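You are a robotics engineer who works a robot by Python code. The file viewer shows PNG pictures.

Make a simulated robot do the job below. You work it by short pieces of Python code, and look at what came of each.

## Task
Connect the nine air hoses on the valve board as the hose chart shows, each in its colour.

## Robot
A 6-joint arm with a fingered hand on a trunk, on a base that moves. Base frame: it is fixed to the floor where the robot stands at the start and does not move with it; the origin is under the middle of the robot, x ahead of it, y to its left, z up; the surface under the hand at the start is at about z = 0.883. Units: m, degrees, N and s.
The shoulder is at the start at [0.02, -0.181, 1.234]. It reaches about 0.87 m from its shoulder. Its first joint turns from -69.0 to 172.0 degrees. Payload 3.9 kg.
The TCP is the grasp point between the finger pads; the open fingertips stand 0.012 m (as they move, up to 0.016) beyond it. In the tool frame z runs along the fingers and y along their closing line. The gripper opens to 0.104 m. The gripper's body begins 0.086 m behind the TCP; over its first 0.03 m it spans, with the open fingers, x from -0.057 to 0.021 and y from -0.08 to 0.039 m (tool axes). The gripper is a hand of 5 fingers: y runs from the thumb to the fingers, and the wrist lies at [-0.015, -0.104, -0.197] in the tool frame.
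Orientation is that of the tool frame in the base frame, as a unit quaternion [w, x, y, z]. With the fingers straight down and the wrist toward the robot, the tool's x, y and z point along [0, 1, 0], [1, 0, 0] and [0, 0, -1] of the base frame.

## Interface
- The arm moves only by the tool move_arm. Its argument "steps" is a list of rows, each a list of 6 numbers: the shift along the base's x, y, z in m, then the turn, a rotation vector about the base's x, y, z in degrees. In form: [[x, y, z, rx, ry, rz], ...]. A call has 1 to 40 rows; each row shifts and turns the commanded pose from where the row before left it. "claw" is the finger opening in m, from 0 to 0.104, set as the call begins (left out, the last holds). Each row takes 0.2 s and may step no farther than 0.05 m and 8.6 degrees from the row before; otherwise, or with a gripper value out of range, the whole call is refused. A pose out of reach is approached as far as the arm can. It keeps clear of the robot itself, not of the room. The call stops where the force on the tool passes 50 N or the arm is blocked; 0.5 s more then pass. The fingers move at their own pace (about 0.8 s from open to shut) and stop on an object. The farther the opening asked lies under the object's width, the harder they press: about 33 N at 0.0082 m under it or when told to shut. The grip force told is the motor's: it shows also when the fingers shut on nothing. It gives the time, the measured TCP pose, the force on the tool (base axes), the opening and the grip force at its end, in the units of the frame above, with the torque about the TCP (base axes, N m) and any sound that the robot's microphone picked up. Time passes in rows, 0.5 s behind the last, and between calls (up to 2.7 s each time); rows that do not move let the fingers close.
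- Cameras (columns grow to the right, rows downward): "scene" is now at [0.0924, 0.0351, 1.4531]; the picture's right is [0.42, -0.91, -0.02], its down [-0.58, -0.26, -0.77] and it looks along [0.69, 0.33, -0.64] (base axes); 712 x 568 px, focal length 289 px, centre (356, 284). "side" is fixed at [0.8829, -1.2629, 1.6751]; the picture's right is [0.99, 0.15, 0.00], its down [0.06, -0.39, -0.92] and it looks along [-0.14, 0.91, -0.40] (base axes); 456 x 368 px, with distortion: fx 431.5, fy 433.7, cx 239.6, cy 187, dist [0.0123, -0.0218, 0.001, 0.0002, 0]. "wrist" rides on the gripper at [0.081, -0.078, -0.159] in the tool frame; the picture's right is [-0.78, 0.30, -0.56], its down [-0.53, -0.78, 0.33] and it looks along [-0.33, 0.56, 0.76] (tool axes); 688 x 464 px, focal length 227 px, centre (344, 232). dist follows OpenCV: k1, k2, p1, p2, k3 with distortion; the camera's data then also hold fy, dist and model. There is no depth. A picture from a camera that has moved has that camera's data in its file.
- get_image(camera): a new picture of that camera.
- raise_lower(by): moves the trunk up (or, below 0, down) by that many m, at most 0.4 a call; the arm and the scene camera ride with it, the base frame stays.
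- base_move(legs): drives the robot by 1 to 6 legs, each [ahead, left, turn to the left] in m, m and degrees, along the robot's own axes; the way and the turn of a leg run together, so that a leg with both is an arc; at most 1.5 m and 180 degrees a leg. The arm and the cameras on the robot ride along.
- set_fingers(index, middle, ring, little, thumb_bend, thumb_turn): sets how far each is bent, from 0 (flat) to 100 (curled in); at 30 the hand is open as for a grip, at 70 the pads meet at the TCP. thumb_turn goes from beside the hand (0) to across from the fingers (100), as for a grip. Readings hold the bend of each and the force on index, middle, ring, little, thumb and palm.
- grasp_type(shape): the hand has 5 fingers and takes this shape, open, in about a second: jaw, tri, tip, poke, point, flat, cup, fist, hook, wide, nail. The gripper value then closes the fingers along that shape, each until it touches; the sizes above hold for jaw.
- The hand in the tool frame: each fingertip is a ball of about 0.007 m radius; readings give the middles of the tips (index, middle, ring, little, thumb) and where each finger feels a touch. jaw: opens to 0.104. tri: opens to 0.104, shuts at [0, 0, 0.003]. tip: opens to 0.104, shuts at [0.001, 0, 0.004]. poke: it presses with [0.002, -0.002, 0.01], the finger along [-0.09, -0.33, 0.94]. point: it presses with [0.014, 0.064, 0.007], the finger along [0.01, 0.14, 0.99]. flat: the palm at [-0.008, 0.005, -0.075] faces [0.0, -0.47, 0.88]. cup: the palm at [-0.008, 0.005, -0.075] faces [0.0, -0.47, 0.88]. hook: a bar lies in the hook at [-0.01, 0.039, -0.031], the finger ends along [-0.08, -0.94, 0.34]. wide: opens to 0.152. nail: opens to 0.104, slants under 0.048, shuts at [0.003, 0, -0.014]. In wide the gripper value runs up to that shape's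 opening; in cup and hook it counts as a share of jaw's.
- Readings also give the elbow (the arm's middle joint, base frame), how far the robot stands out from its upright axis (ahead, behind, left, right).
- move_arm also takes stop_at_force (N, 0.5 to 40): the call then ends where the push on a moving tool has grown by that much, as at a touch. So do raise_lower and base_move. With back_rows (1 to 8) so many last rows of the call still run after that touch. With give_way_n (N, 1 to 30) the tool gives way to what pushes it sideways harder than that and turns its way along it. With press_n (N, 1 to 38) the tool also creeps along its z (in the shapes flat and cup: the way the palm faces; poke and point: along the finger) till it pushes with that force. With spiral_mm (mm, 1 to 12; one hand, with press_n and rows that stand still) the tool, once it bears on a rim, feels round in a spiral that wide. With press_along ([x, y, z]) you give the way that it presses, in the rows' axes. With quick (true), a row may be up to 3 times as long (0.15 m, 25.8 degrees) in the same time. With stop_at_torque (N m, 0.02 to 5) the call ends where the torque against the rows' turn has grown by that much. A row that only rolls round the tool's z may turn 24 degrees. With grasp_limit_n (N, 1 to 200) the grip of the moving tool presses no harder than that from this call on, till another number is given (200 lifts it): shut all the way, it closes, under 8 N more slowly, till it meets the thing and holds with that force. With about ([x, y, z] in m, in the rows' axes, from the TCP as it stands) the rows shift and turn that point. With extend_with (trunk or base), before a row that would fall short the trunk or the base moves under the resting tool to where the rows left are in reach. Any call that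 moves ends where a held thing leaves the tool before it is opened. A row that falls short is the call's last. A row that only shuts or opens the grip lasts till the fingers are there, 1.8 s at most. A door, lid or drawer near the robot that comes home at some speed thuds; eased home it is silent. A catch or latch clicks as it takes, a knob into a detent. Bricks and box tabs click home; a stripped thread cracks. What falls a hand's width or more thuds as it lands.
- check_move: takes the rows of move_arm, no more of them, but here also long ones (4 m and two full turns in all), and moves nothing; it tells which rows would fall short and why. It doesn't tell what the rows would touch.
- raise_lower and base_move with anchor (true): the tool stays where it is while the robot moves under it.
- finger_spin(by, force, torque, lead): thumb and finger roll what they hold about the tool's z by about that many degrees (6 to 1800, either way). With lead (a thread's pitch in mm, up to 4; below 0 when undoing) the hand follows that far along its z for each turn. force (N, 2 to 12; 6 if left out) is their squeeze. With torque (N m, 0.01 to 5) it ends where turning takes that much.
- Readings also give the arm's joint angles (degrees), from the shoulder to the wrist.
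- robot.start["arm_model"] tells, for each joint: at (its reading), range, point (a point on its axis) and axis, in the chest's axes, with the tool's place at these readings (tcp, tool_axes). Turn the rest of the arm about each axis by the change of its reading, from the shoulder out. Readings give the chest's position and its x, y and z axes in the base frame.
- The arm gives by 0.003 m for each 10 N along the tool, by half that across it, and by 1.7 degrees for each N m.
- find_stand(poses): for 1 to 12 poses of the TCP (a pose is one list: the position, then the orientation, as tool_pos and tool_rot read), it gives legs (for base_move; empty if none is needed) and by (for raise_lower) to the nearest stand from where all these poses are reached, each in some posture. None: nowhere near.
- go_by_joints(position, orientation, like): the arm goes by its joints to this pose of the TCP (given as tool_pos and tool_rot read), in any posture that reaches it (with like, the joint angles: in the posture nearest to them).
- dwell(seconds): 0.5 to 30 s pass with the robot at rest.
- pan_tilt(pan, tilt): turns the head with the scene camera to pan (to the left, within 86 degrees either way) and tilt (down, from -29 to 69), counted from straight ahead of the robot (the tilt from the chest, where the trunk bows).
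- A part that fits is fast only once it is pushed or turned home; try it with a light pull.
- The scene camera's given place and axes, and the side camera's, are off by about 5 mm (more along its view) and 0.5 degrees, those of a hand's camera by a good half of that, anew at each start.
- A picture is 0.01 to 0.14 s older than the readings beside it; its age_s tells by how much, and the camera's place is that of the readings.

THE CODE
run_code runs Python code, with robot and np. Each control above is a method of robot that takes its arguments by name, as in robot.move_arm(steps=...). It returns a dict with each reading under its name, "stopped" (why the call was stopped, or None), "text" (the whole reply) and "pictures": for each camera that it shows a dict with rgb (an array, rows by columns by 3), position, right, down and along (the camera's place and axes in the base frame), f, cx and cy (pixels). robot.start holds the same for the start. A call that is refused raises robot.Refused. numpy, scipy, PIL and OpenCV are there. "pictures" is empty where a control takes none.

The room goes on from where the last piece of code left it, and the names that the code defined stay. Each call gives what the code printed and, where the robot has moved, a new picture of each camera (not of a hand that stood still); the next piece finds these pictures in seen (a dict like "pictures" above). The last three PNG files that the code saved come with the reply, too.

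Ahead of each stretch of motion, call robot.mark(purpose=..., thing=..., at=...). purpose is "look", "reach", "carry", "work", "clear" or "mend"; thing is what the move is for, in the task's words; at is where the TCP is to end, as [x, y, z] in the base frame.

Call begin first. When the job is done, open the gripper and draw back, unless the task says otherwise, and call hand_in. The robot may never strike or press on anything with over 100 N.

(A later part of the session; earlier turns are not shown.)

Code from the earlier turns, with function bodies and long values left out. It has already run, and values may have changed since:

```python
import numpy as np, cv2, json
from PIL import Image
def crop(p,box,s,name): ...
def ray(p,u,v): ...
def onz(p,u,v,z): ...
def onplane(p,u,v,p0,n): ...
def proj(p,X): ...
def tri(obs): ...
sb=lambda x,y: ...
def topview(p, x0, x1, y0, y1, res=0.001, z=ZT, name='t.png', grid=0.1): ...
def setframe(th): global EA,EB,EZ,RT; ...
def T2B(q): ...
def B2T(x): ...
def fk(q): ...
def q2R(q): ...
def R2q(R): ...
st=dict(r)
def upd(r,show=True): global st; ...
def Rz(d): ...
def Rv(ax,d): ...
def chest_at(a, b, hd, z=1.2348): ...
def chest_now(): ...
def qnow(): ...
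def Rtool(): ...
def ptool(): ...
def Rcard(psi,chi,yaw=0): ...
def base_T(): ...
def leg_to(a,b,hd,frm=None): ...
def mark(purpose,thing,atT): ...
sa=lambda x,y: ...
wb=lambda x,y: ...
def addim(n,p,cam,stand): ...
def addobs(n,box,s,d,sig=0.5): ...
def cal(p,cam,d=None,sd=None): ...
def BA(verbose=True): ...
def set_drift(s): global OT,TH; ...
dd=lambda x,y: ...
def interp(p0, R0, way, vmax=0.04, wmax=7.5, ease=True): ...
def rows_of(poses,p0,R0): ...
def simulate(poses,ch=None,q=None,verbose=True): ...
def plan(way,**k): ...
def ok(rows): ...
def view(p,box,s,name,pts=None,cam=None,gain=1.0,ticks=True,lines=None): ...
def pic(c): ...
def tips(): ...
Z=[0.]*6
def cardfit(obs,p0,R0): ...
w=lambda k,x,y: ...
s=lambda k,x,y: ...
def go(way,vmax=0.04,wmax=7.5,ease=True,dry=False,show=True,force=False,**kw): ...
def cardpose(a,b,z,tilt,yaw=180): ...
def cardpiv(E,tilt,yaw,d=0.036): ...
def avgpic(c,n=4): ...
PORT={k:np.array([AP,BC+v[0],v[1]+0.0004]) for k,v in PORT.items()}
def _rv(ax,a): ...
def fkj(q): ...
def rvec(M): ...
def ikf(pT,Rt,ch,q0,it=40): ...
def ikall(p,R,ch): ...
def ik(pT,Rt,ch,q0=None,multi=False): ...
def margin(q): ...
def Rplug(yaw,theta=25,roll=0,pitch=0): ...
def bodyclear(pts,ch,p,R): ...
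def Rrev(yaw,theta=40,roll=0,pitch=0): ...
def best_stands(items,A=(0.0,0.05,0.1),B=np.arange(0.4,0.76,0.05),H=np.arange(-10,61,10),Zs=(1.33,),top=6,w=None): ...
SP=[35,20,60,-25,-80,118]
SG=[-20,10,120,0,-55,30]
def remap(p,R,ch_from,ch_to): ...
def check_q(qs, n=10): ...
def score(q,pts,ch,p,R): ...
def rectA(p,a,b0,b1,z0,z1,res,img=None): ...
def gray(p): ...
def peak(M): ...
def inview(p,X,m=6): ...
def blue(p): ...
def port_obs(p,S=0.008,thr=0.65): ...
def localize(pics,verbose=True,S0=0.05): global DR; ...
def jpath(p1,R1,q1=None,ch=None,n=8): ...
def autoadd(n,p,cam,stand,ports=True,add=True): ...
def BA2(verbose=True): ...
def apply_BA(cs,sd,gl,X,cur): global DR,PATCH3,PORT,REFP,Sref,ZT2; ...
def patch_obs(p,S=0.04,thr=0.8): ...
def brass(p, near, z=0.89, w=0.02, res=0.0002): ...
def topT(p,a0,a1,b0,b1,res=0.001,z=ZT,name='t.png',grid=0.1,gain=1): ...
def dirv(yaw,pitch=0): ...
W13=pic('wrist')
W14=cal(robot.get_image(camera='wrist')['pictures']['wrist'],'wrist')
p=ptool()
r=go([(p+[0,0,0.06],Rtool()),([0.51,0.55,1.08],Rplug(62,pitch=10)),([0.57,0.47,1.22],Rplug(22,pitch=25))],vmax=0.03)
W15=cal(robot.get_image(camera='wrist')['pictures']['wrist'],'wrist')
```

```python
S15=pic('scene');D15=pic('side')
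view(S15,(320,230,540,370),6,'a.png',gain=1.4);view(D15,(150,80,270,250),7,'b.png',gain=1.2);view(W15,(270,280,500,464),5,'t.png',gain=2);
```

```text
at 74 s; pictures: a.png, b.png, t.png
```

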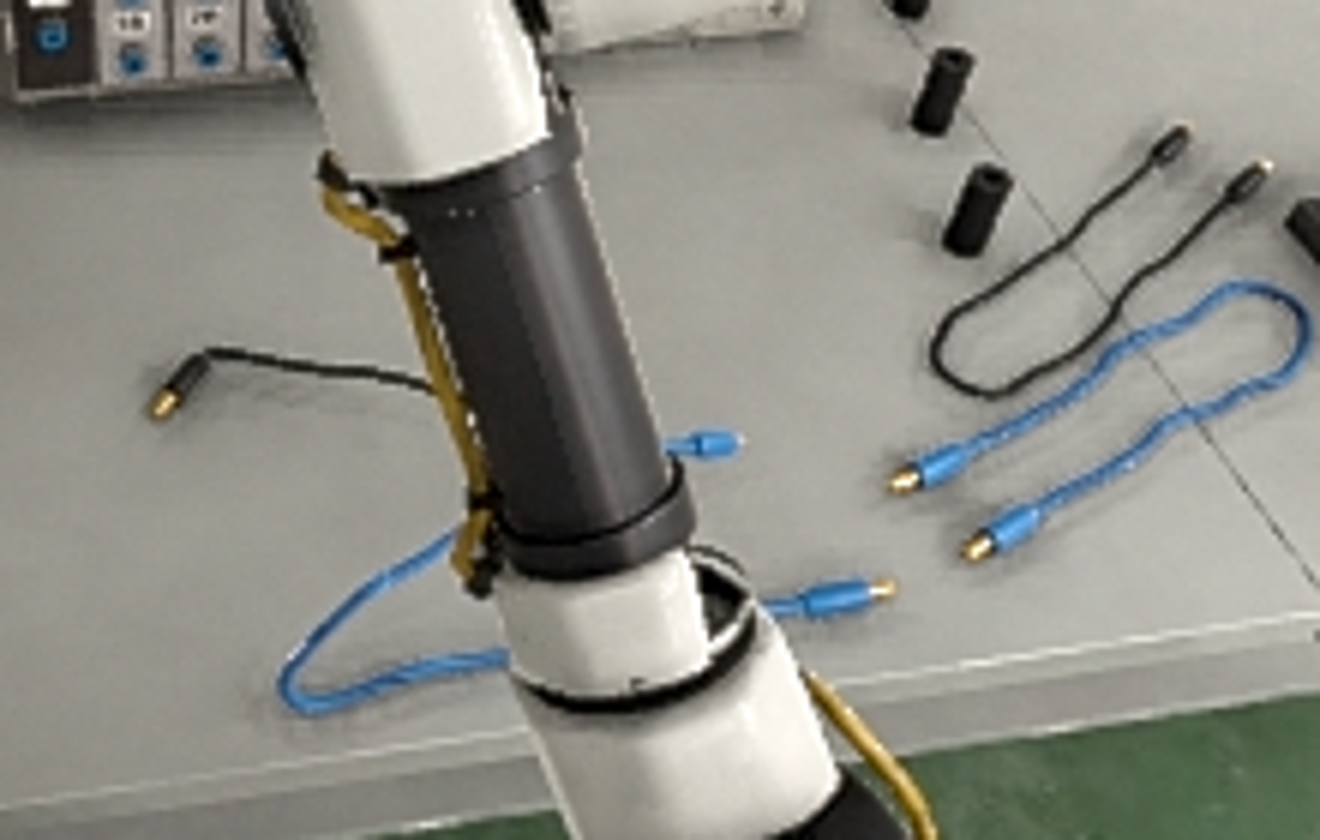

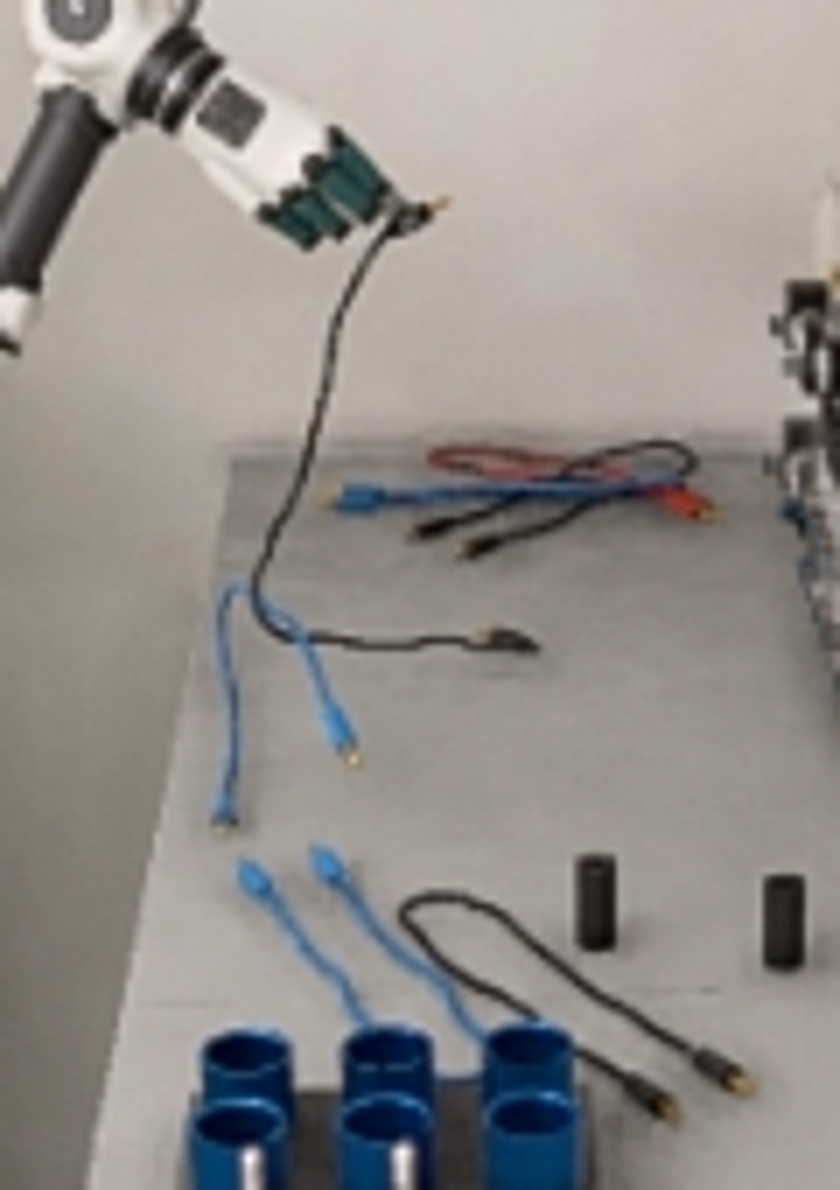

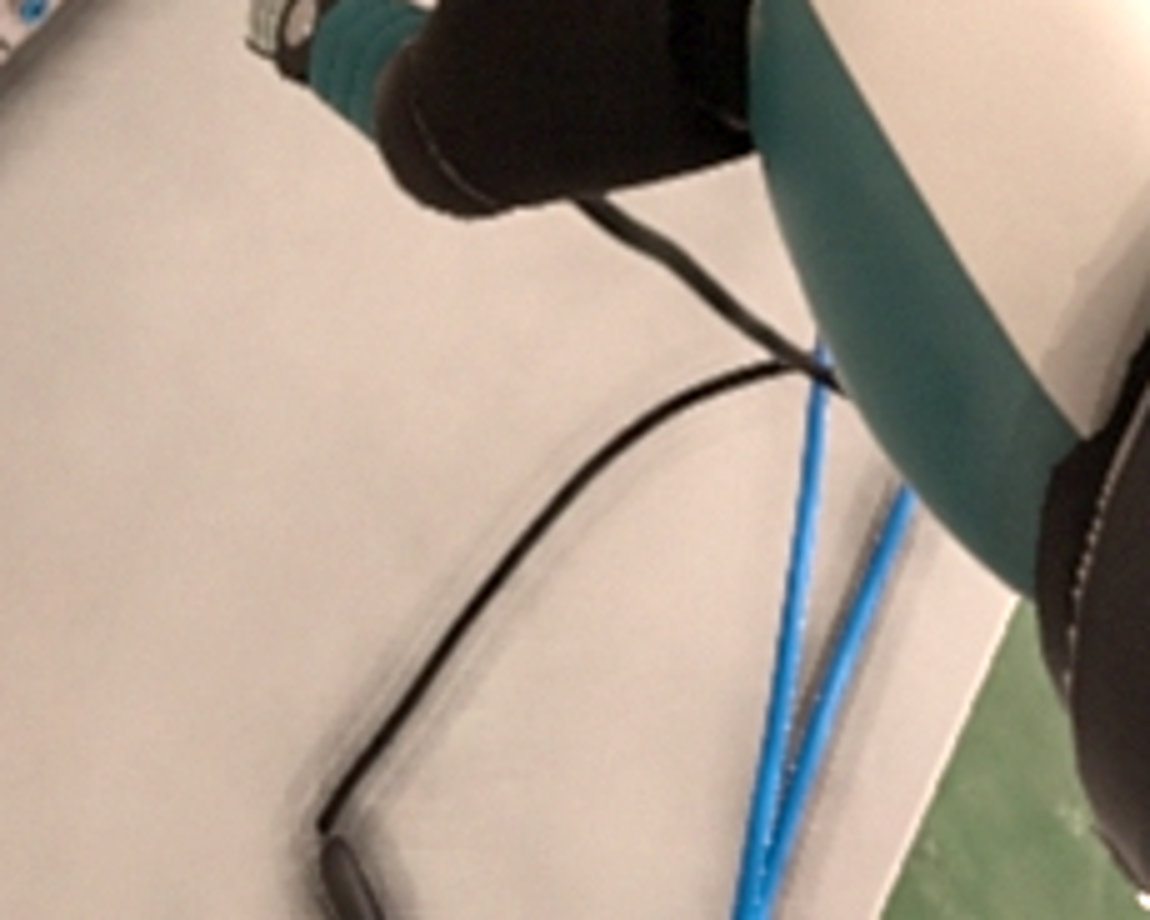

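```python
print(st['bend'])
rr_=robot.get_image(camera='wrist');print({k:rr_[k] for k in rr_ if k not in('pictures','text')})
W16=cal(rr_['pictures']['wrist'],'wrist')
Image.fromarray(np.hstack([view(W15,(285,235,365,315),9,None,gain=2.5),view(W16,(285,235,365,315),9,None,gain=2.5)])).save('a.png')
```

```text
[69.0, 100.0, 100.0, 100.0, 67.0, 99.0]
{'stopped': None, 'taken': ''}
at 76 s; pictures: a.png
```

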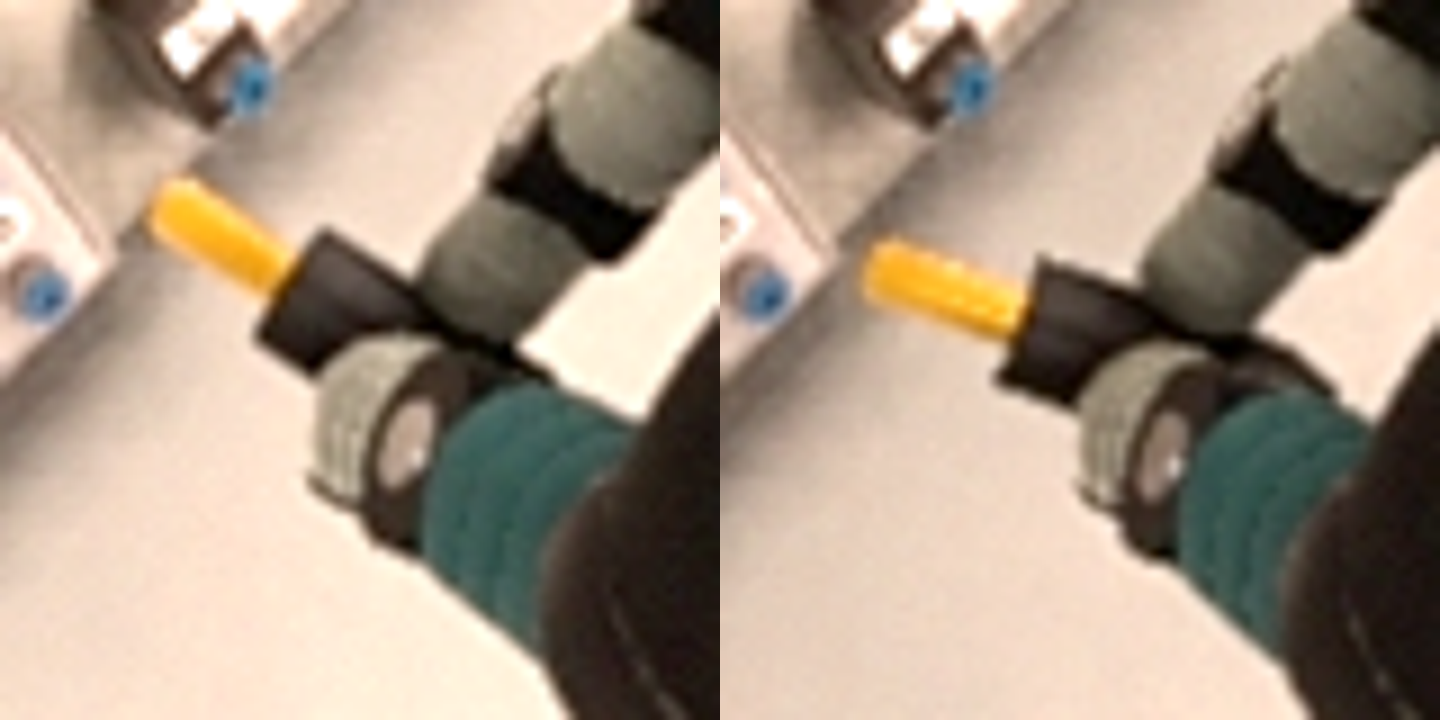

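```python
def brass_px(p,box=(270,215,350,310)):
    a=p['rgb'][box[1]:box[3],box[0]:box[2]].astype(float);a=cv2.resize(a,None,fx=4,fy=4,interpolation=cv2.INTER_CUBIC)
    m=(a[...,0]-a[...,2])/(a[...,0]+a[...,2]+20);M=((m>0.36)&(a[...,1]>0.45*a[...,0])).astype(np.uint8)
    n,L,stt,ce=cv2.connectedComponentsWithStats(M)
    if n<2: return None
    k=1+np.argmax(stt[1:,4]);yy,xx=np.nonzero(L==k);Pn=np.stack([box[0]+(xx+.5)/4,box[1]+(yy+.5)/4],1);c=Pn.mean(0);ev,V=np.linalg.eigh(np.cov(Pn.T))
    return c.round(1),round(np.degrees(np.arctan2(V[1,1],V[0,1]))%180,1),np.sqrt(ev*12).round(1)
def watch(n=4):
    for i in range(n):
        r=upd(robot.dwell(seconds=0.5),False);w=robot.get_image(camera='wrist')['pictures']['wrist']
        print(r['time_s'],r['fingertips'][0],r['fingertips'][4],r['finger forces'][0],r['finger forces'][4],r['bend'][4:],brass_px(w))
watch(4)
upd(robot.move_arm(steps=[Z],grasp_limit_n=14));watch(4)
```

```text
76.3 [0.0013, 0.0087, 0.004] [0.001, -0.0082, 0.0025] 26.3 26.8 [67.0, 100.0] (array([310.5, 269.1]), np.float64(17.0), array([ 6.3, 19.2]))
77.8 [0.0045, -0.014, -0.0048] [-0.005, 0.0077, -0.0053] 0.0 0.0 [80.0, 100.0] (array([304.1, 217.8]), np.float64(145.1), array([4.4, 8.5]))
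78.3 [0.0045, -0.0076, -0.001] [-0.0068, 0.0026, -0.0009] 0.1 0.0 [73.0, 100.0] (array([304.1, 217.8]), np.float64(145.4), array([4.3, 8.5]))
78.8 [0.0071, -0.0211, -0.0092] [-0.0066, 0.0101, -0.0056] 0.0 0.0 [79.0, 100.0] (array([304.2, 217.7]), np.float64(146.8), array([4.4, 8.3]))
t 80.5 stop stopped in row 1: the held thing left the tool; the commanded pose is now the measured one T [0.569  0.4716 1.2195] F [-0.3931  0.5055  0.2   ] M [-0.0412 -0.0004 -0.02  ] gap 0.0 gf 23.4 ff [0.0, 0.1, 0.0, 0.0, 0.0, 0.0] q [28.4, 15.9, 0.0, 120.4, -17.2, -98.6, 88.6]
{'mean force': [0.12, -0.77, -0.34], "joints allow a turn about the tool's z of": [20.0, -70.0], 'stopped in row 1': 'the held thing left the tool; the commanded pose is now the measured one'}
81.4 [0.0019, -0.0072, -0.0003] [-0.0069, 0.0017, 0.0001] 0.0 0.0 [70.0, 100.0] (array([304.2, 217.7]), np.float64(147.1), array([4.4, 8.3]))
82.8 [0.0028, -0.0065, 0.0017] [-0.0069, 0.0017, 0.0001] 0.0 0.1 [70.0, 100.0] (array([304.2, 217.7]), np.float64(147.8), array([4.3, 8.3]))
84.3 [0.0028, -0.0065, 0.0017] [-0.0069, 0.0017, 0.0001] 0.0 0.1 [70.0, 100.0] (array([304.2, 217.7]), np.float64(146.6), array([4.3, 8.4]))
85.7 [0.0028, -0.0065, 0.0017] [-0.0069, 0.0017, 0.0001] 0.1 0.1 [70.0, 100.0] (array([304.2, 217.7]), np.float64(147.1), array([4.3, 8.3]))
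at 87 s; pictures: scene, wrist, side
```

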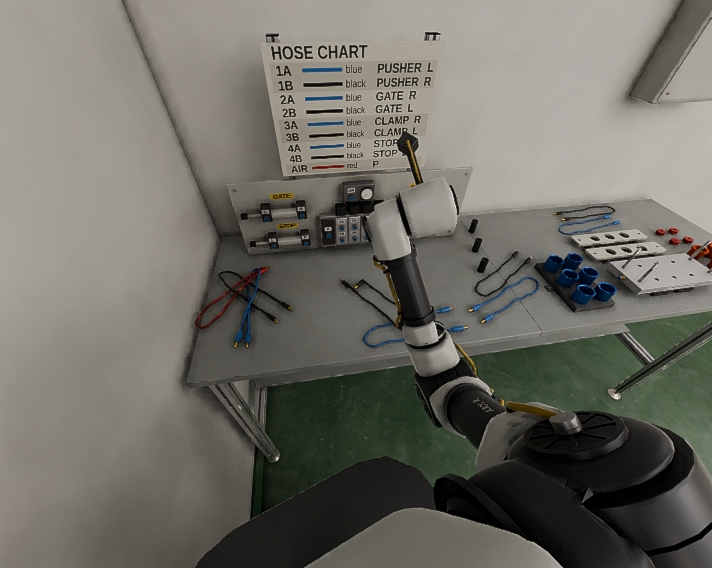

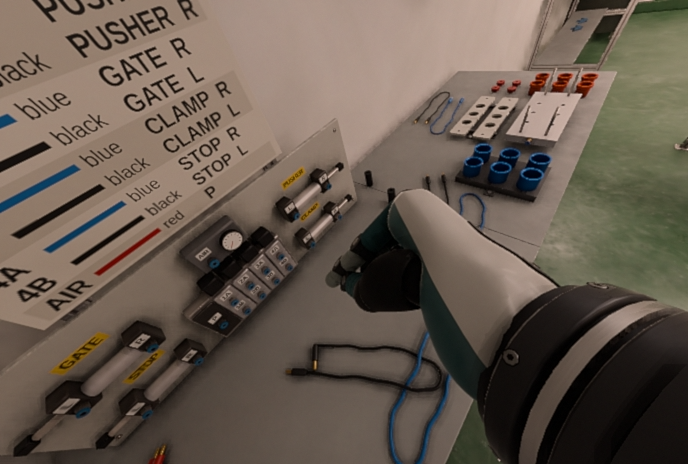

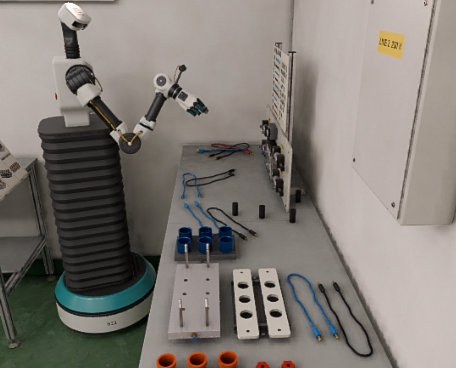

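```python
ZT=0.881;ZPL=0.888
W17=pic('wrist');S17=pic('scene')
topT(W17,0.38,0.80,0.30,0.75,0.0005,z=ZPL,name='a.png',grid=0.05,gain=2);
topT(S17,0.38,0.80,0.15,0.75,0.0006,z=ZPL,name='b.png',grid=0.05,gain=1.4);
view(W17,(270,320,480,464),6,'t.png',gain=2.2);
```

```text
at 87 s; pictures: a.png, b.png, t.png
```

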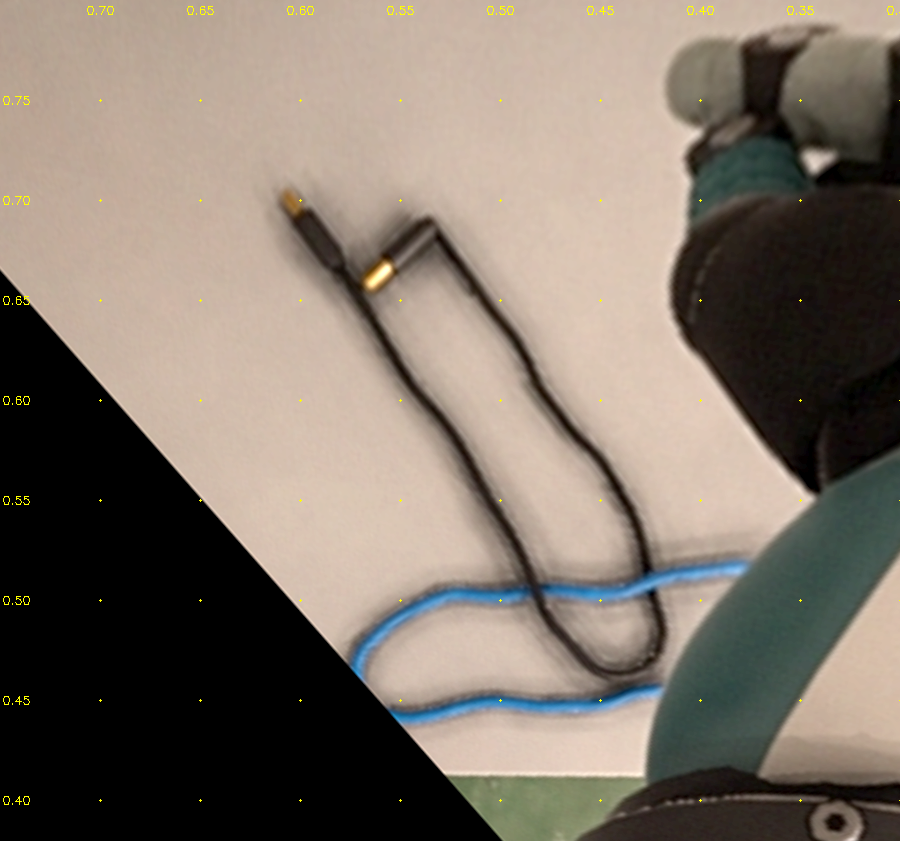

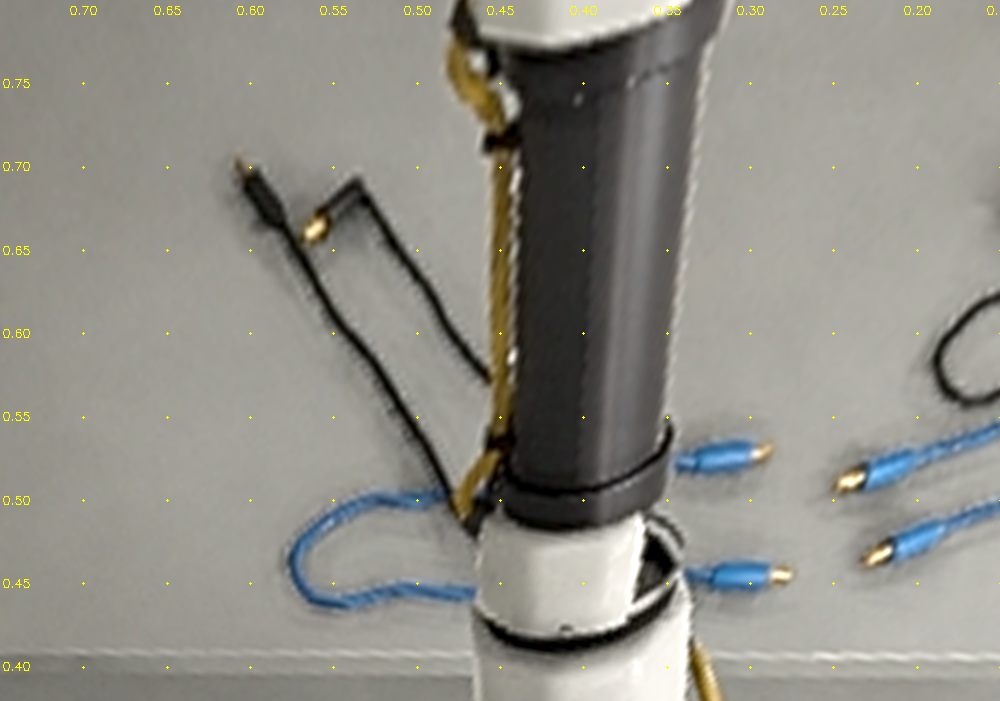

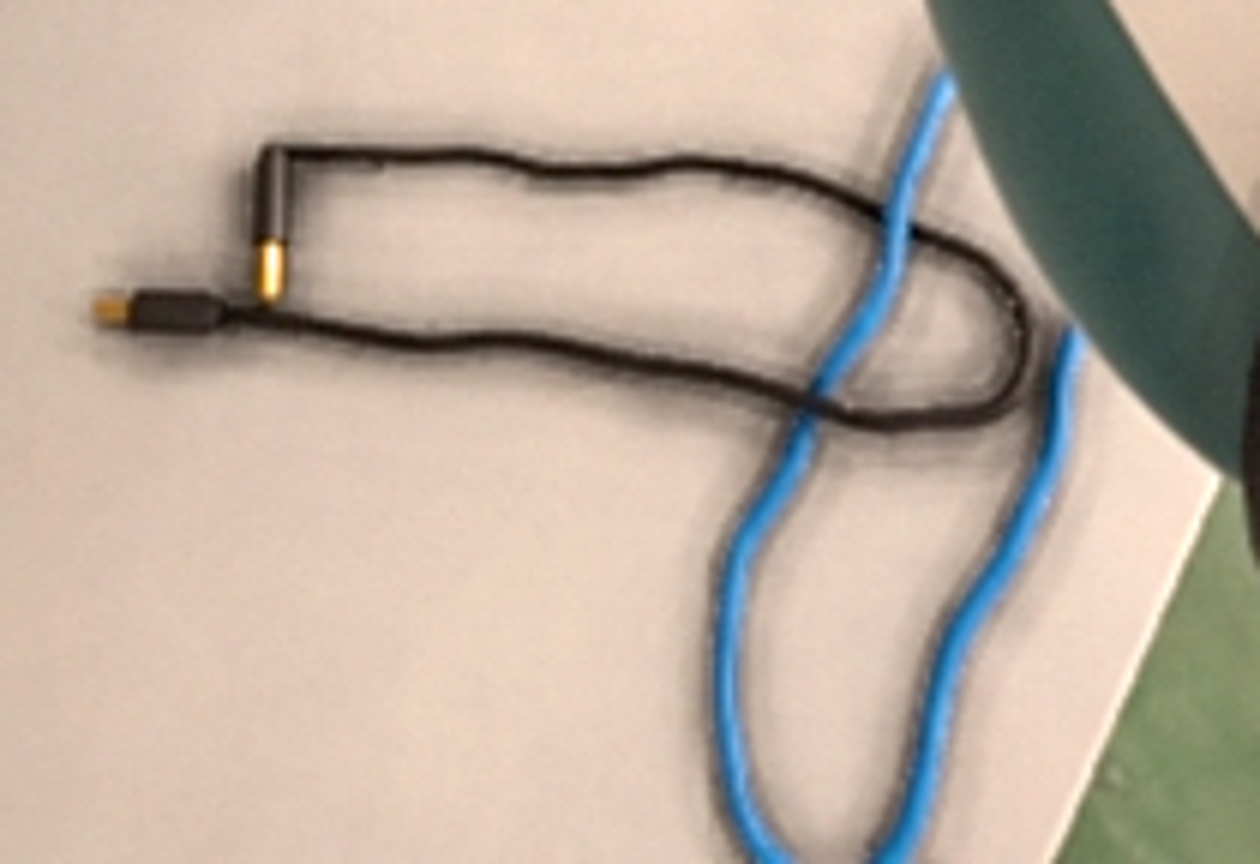

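```python
c,ang,sz=brass(W17,(0.70,0.604),ZPL);print(c,ang,sz)
yawA=34.;gA=np.r_[c,0.8935]-dirv(yawA)*0.024
o=best_stands([(gA,Rplug(yawA),SP),(PORT['3B']-[0.016,0,0],Rplug(0),SP),(PORT['CL']-[0.016,0,0],Rplug(0),SP),([0.68,0.55,0.893],Rplug(135),SG)],A=(0.1,),B=np.arange(0.55,0.73,0.05),H=np.arange(10,51,10),Zs=(1.345,),top=5)
mark('mend','black hose, first plug',gA)
r=upd(robot.base_move(legs=[leg_to(0.10,0.68,26)]))
upd(robot.pan_tilt(pan=-35,tilt=45),False)
def getp(c): return cal(robot.get_image(camera=c)['pictures'][c],c)
localize([getp('scene'),getp('wrist')])
Rg=Rplug(yawA)
r=go(jpath(gA+[0,0,0.05],Rg),claw=0.03)
Wg=getp('wrist');localize([getp('scene'),Wg],1,0.01)
topT(Wg,0.63,0.75,0.53,0.65,0.0002,z=ZPL,name='a.png',grid=0.02,gain=2);print(brass(Wg,c,ZPL,0.012))
```

```text
[0.6971 0.6034] 33.42722654412634 [0.0054 0.0131]
28.3 (0.1, 0.7, 30.0, 1.345) [28. 32. 38. 52.] [[-2, 10, 99, -27, -74, 99], [31, 20, 57, -26, -83, 120], [24, 34, 59, -12, -77, 118], [4, 49, 81, 87, -63, -23]]
23.9 (0.1, 0.65, 40.0, 1.345) [35. 24. 30. 32.] [[-6, 14, 102, -27, -80, 109], [23, 27, 66, -19, -91, 127], [9, 44, 71, -1, -85, 129], [-16, 63, 90, 99, -42, -17]]
16.3 (0.1, 0.55, 50.0, 1.345) [28. 17. 21. 16.] [[-2, 11, 98, -31, -87, 115], [22, 28, 67, -17, -98, 134], [1, 47, 79, 5, -94, 141], [-27, 68, 99, 89, -26, 4]]
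15.0 (0.1, 0.6, 40.0, 1.345) [15. 23. 26. 38.] [[0, 6, 97, -34, -80, 106], [28, 21, 61, -25, -92, 127], [15, 37, 70, -8, -89, 128], [-9, 54, 93, 83, -48, -7]]
6.5 (0.1, 0.65, 50.0, 1.345) [30. 19. 17.  6.] [[-19, 29, 109, -16, -85, 126], [6, 43, 77, 0, -96, 139], [-24, 67, 83, 28, -79, 155], [-60, 82, 84, 18, 25, 82]]
t 89.7 stop None T [0.7376 0.5713 1.2184] F [ 0.5835 -0.1398 -0.1   ] M [-0.007  -0.0292  0.    ] gap 0.0 gf 14.1 ff [0.0, 0.0, 0.0, 0.0, 0.0, 0.0] q [28.4, 16.0, 0.0, 120.4, -17.2, -98.6, 88.6]
drift [-18.8   1. ] -1.25 n 42 rms 0.32 base [ 0.104  0.678 26.148]
rows 9 err 0.0 qmin [  7.   2. 101. -32. -97.  88.] qmax [ 27.  16. 119. -17. -80.  89.] qend [  7.   2. 101. -32. -80.  88.] step 3.0 elbow minz 1.017 wrist max a,b 0.56 0.622
t 96.9 stop None T [0.6747 0.5872 0.944 ] F [ 0.   0.  -0.5] M [-0.0097  0.0023  0.04  ] gap 0.0286 gf 0.0 ff [0.0, 0.1, 0.0, 0.1, 0.0, 0.1] q [6.7, 1.7, 0.0, 101.8, -32.6, -80.7, 88.1]
{"joints allow a turn about the tool's z of": [50.0, -220.0]}
drift [-20.3   0.5] -1.33 n 51 rms 0.3 base [ 0.104  0.677 26.066]
(array([0.6987, 0.6036]), np.float64(35.17376486871868), array([0.0074, 0.015 ]))
at 97 s; pictures: scene, wrist, side, a.png
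```

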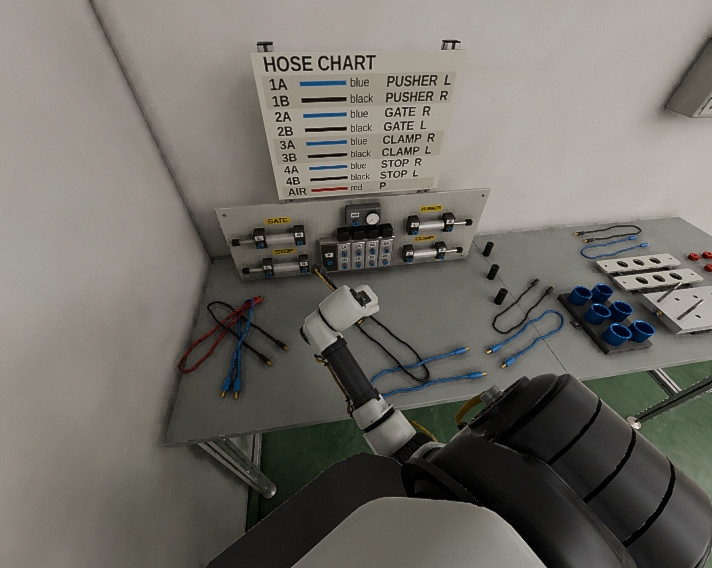

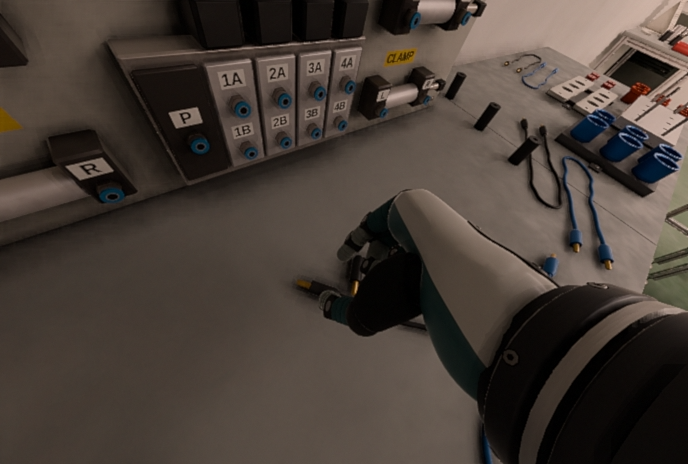

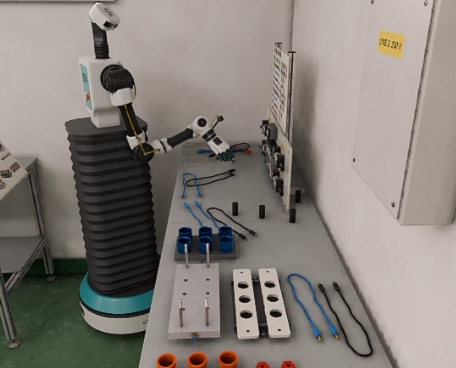

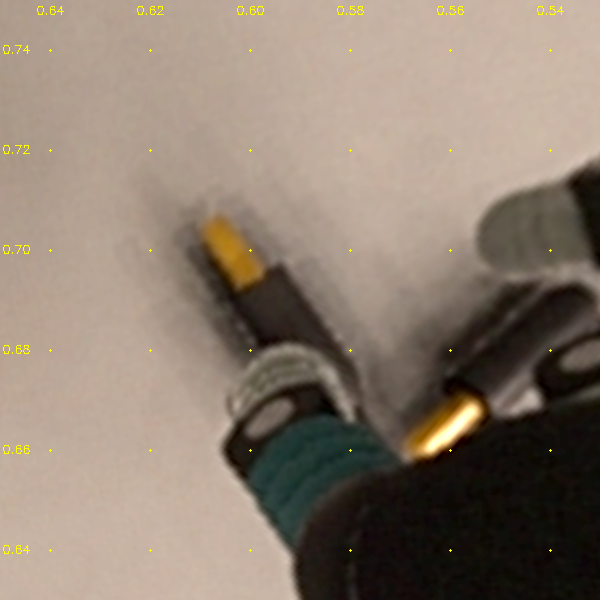

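```python
Wa=cal(avgpic('wrist',5),'wrist')
view(Wa,(280,235,390,320),12,'a.png',gain=3.5);view(Wa,(100,60,400,220),5,'b.png',gain=2);view(Wa,(510,220,640,290),9,'t.png',gain=2);
```

```text
at 97 s; pictures: a.png, b.png, t.png
```

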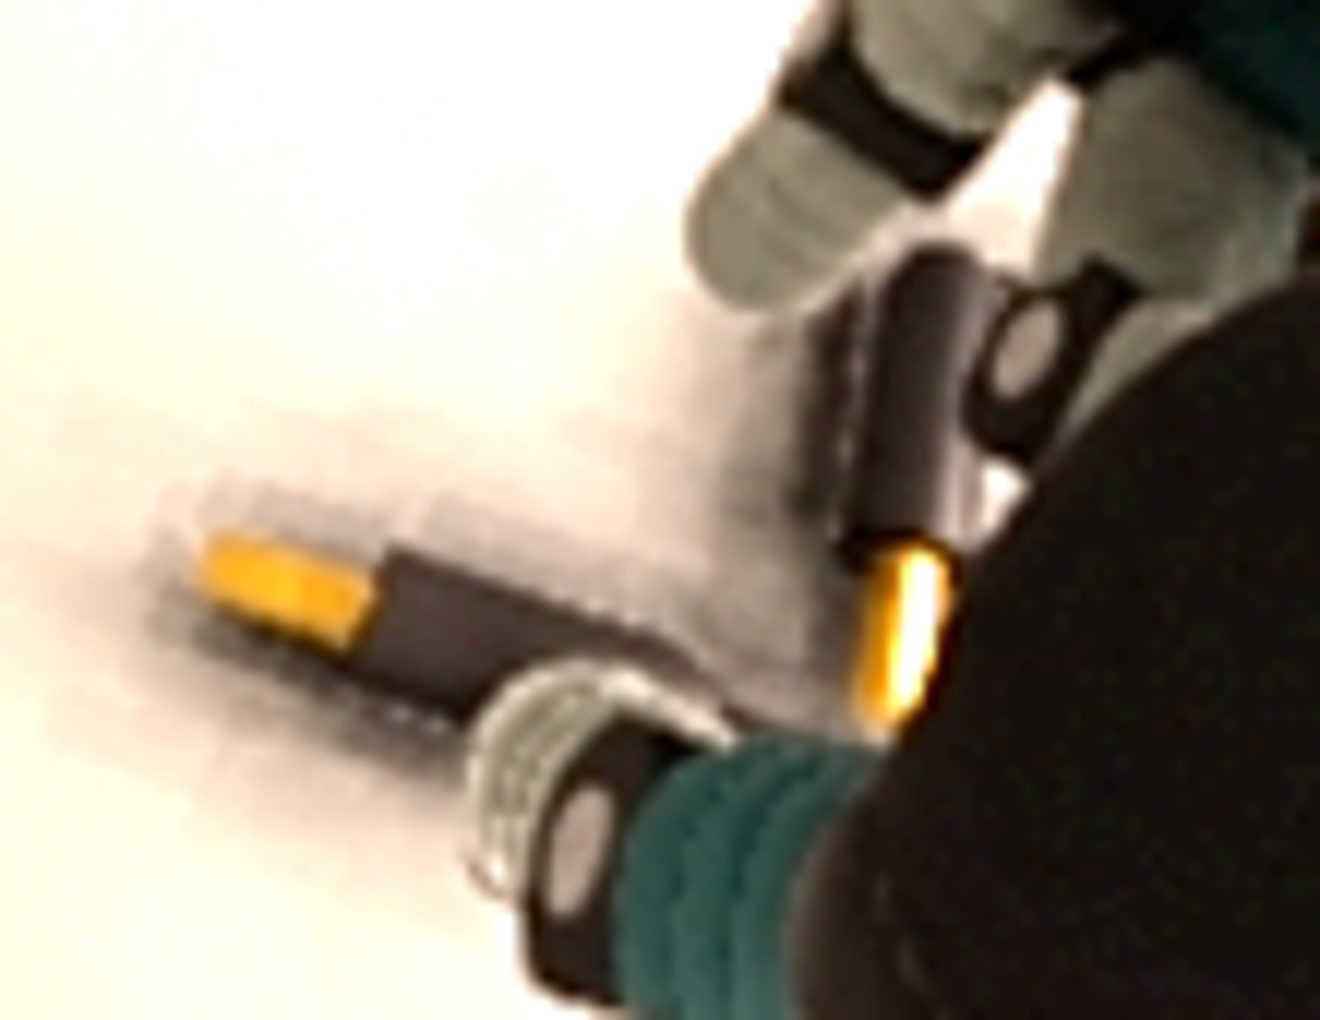

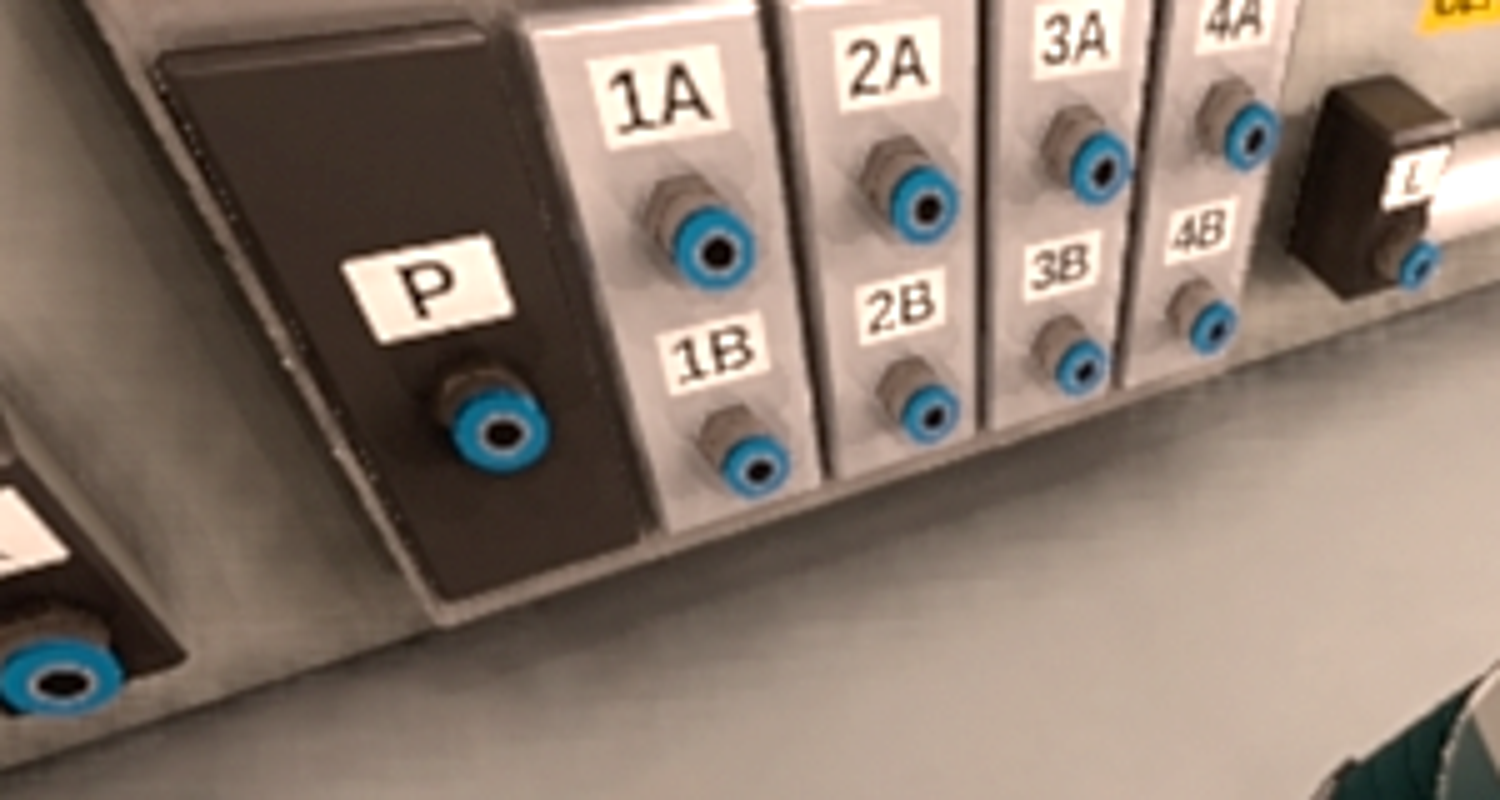

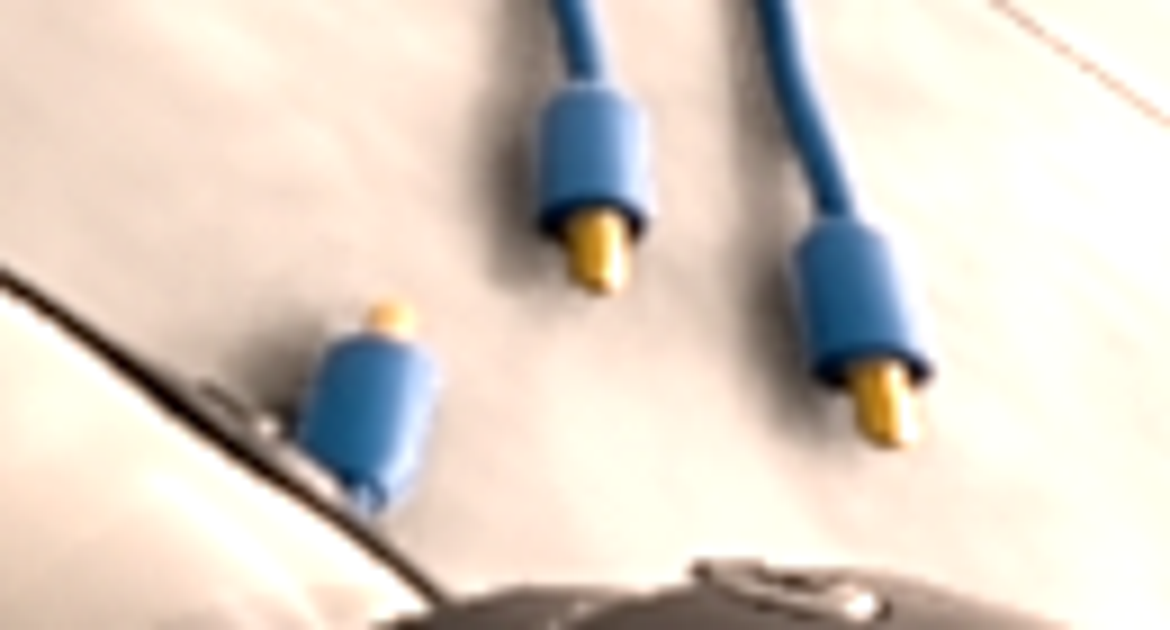

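```python
r=upd(robot.grasp_type(shape='nail'));print(r['fingertips'],r['bend'])
c=np.array([0.6987,0.6036]);yawA=35.;Rg=Rplug(yawA)
pinchT=np.array([0.003,0,-0.003])
gA=np.r_[c,0.8865]-dirv(yawA)*0.0225-Rg@pinchT
r=go([(gA+[0,0,0.022],Rg)],vmax=0.015,claw=0.025);r=upd(robot.move_arm(steps=[Z]),False);print(r['fingertips'],r['bend'],tips())
Wa=getp('wrist');view(Wa,(280,215,400,330),9,'a.png',gain=3,pts=tips()[[0,4]]);view(getp('side'),(185,110,245,175),14,'b.png');
```

```text
t 97.8 stop None T [0.6738 0.586  0.9439] F [-0.5095  0.0198  0.5   ] M [-0.0074  0.0121  0.02  ] gap 0.0943 gf 0.1 ff [0.0, 0.0, 0.0, 0.0, 0.1, 0.1] q [6.7, 1.7, 0.0, 101.8, -32.6, -80.7, 88.1]
[[0.0, 0.0558, 0.0032], [-0.0095, -0.0033, -0.0487], [-0.0246, -0.007, -0.0551], [-0.0365, -0.0083, -0.0618], [-0.0013, -0.0589, 0.0016]] [32.0, 93.0, 95.0, 96.0, 35.0, 98.0]
rows 5 err 0.0 qmin [  6.   2.  95. -32. -80.  89.] qmax [  7.   2. 101. -32. -73.  92.] qend [  6.   2.  95. -32. -73.  92.] step 2.0 elbow minz 1.017 wrist max a,b 0.54 0.62
t 100.0 stop None T [0.6825 0.5918 0.9038] F [-0.3078 -0.8516 -0.3   ] M [-0.0124  0.0338  0.02  ] gap 0.0292 gf 5.7 ff [0.0, 0.0, 0.0, 0.0, 0.0, 0.0] q [6.0, 1.6, 0.0, 95.0, -32.7, -73.8, 91.6]
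{"joints allow a turn about the tool's z of": [80.0, -230.0]}
[[0.0029, 0.0191, -0.0134], [-0.0092, -0.0038, -0.0474], [-0.0246, -0.007, -0.0551], [-0.0361, -0.0077, -0.0624], [0.0021, -0.0204, -0.0147]] [72.0, 93.0, 95.0, 96.0, 50.0, 100.0] [[0.691  0.5741 0.9171]
 [0.6572 0.5782 0.9429]
 [0.6412 0.571  0.9434]
 [0.6297 0.5639 0.9451]
 [0.6674 0.6058 0.9183]]
at 101 s; pictures: scene, wrist, side, a.png, b.png
```

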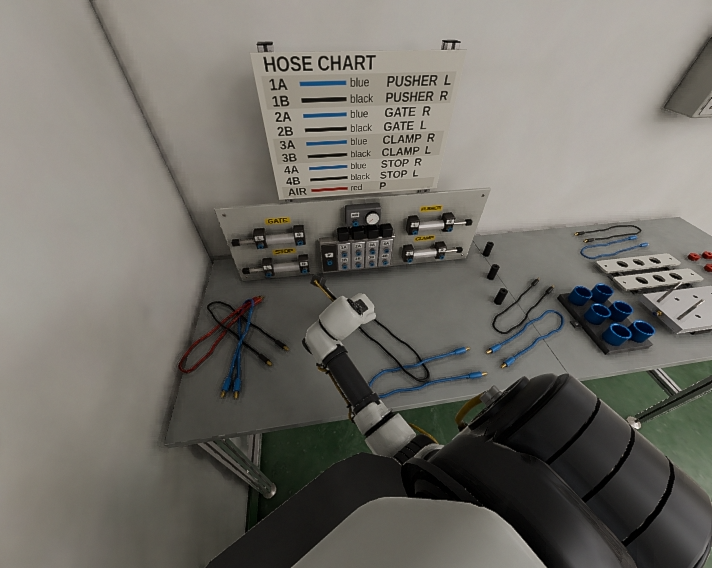

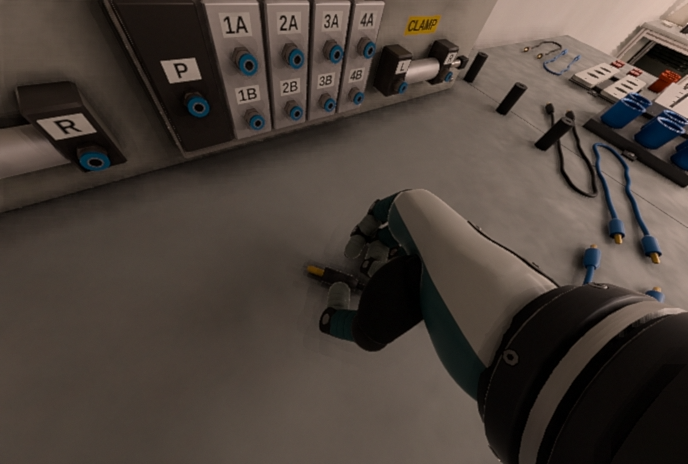

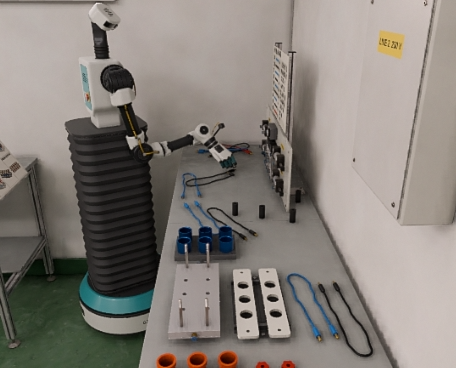

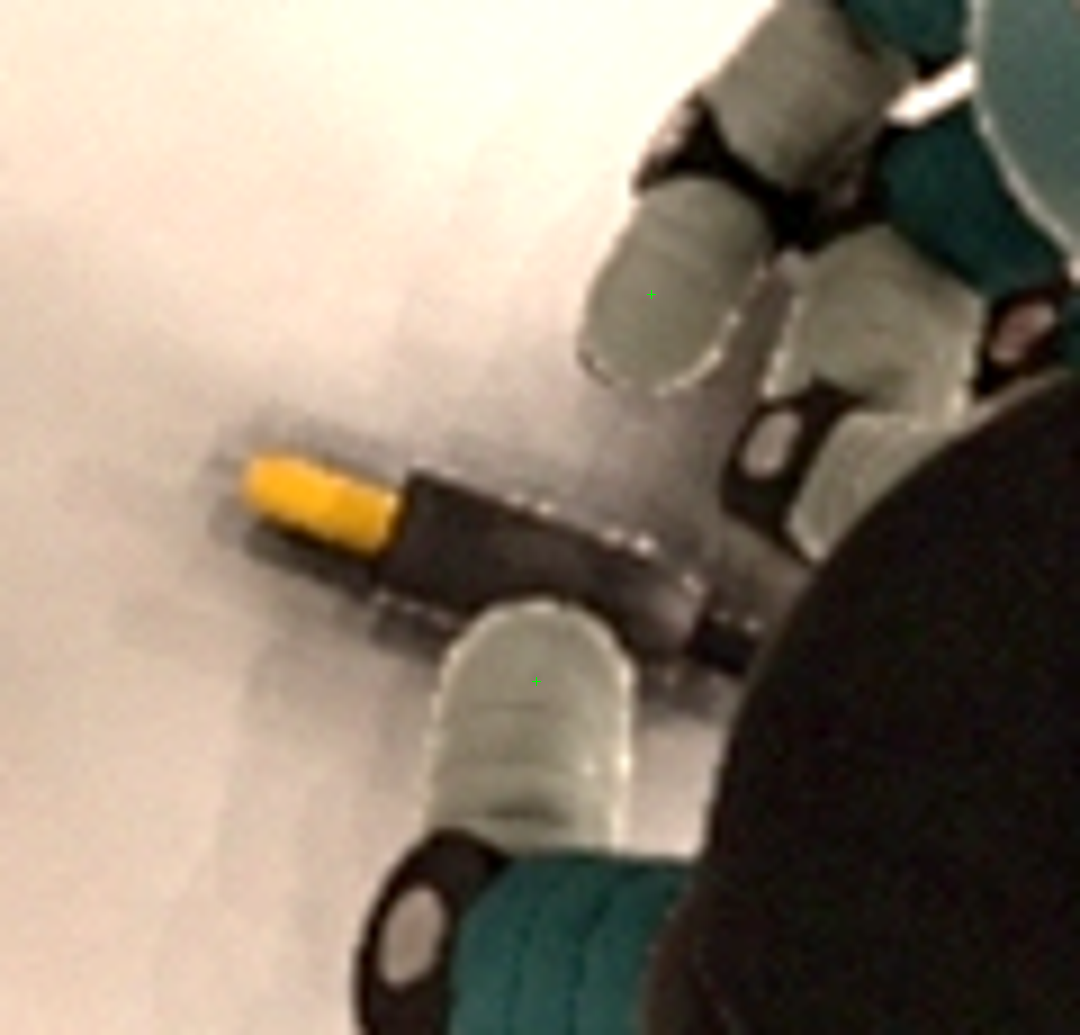

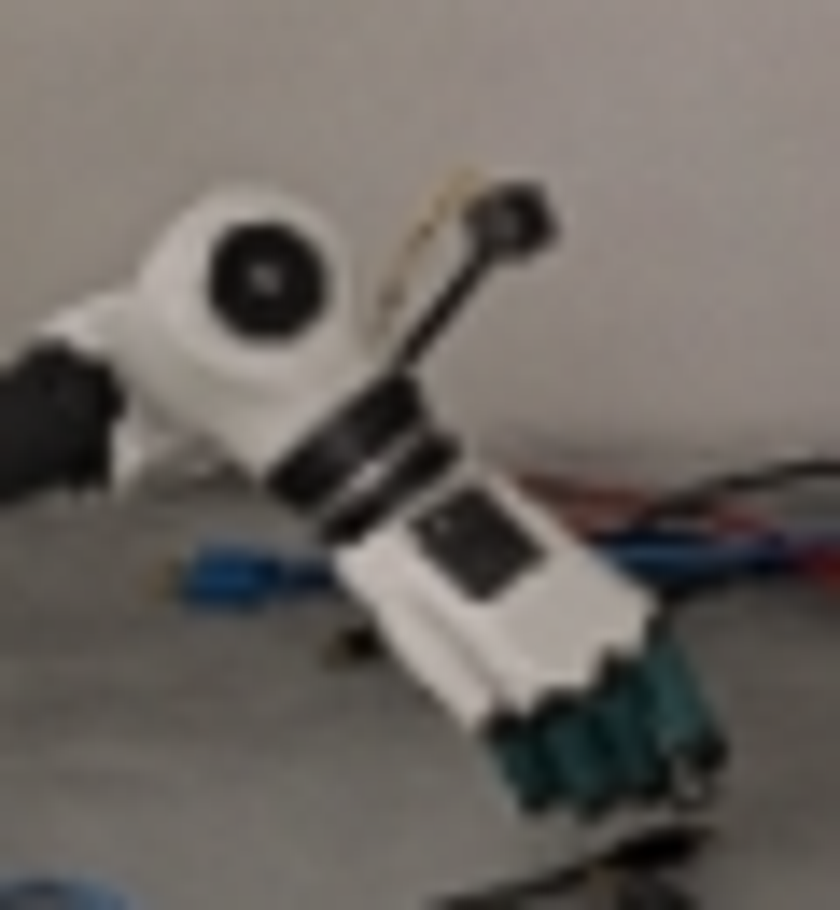

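```python
c,ang,sz=brass(Wa,(0.6987,0.6036),0.8855,0.014);print(c,ang,sz)
pinchT=np.array([0.0025,-0.0006,-0.014])
gA=np.r_[c,0.889]-dirv(yawA)*0.0225-Rg@pinchT;print(gA)
r=go([(gA+[0,0,0.010],Rg)],vmax=0.012)
r=go([(gA+[0,0,-0.005],Rg)],vmax=0.003,ease=False,stop_at_force=2.5)
print(tips(),[None if t is None else ptool()+Rtool()@np.array(t) for t in r.get('touch',[])])
Wa=getp('wrist');view(Wa,(280,215,400,330),9,'a.png',gain=3,pts=tips()[[0,4]]);
```

```text
[0.6994 0.6022] 35.36081288056204 [0.0079 0.0159]
[0.6843 0.5909 0.8753]
rows 4 err 0.0 qmin [  6.   2.  91. -33. -73.  92.] qmax [  6.   2.  94. -32. -70.  94.] qend [  6.   2.  91. -33. -70.  94.] step 1.0 elbow minz 1.017 wrist max a,b 0.545 0.621
t 101.9 stop None T [0.6839 0.591  0.885 ] F [-0.7004 -0.3457  0.2   ] M [-0.0319  0.0385 -0.01  ] gap 0.0243 gf 0.1 ff [0.1, 0.0, 0.0, 0.1, 0.1, 0.1] q [5.6, 1.9, 0.0, 91.6, -33.5, -70.1, 93.4]
{"joints allow a turn about the tool's z of": [90.0, -250.0]}
rows 5 err 0.0 qmin [  6.   2.  88. -34. -69.  94.] qmax [  6.   2.  90. -33. -68.  96.] qend [  6.   2.  88. -34. -68.  96.] step 1.0 elbow minz 1.017 wrist max a,b 0.545 0.621
t 103.4 stop stopped in row 5: the force on the tool changed by as much as was asked; the commanded pose now lies on the row's line, as far along as the tool got T [0.6837 0.592  0.8778] F [-0.1944  0.0468  1.    ] M [-0.0486  0.0117 -0.01  ] gap 0.0243 gf 0.1 ff [0.2, 0.1, 0.3, 0.0, 0.1, 0.0] q [5.5, 1.7, 0.0, 90.0, -34.0, -68.8, 94.4]
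{"joints allow a turn about the tool's z of": [90.0, -240.0], 'stopped in row 5': "the force on the tool changed by as much as was asked; the commanded pose now lies on the row's line, as far along as the tool got"}
[[0.6922 0.5747 0.8912]
 [0.658  0.5789 0.9165]
 [0.642  0.5721 0.9169]
 [0.6309 0.5642 0.919 ]
 [0.6684 0.6062 0.8919]] []
at 103 s; pictures: scene, wrist, side, a.png
```

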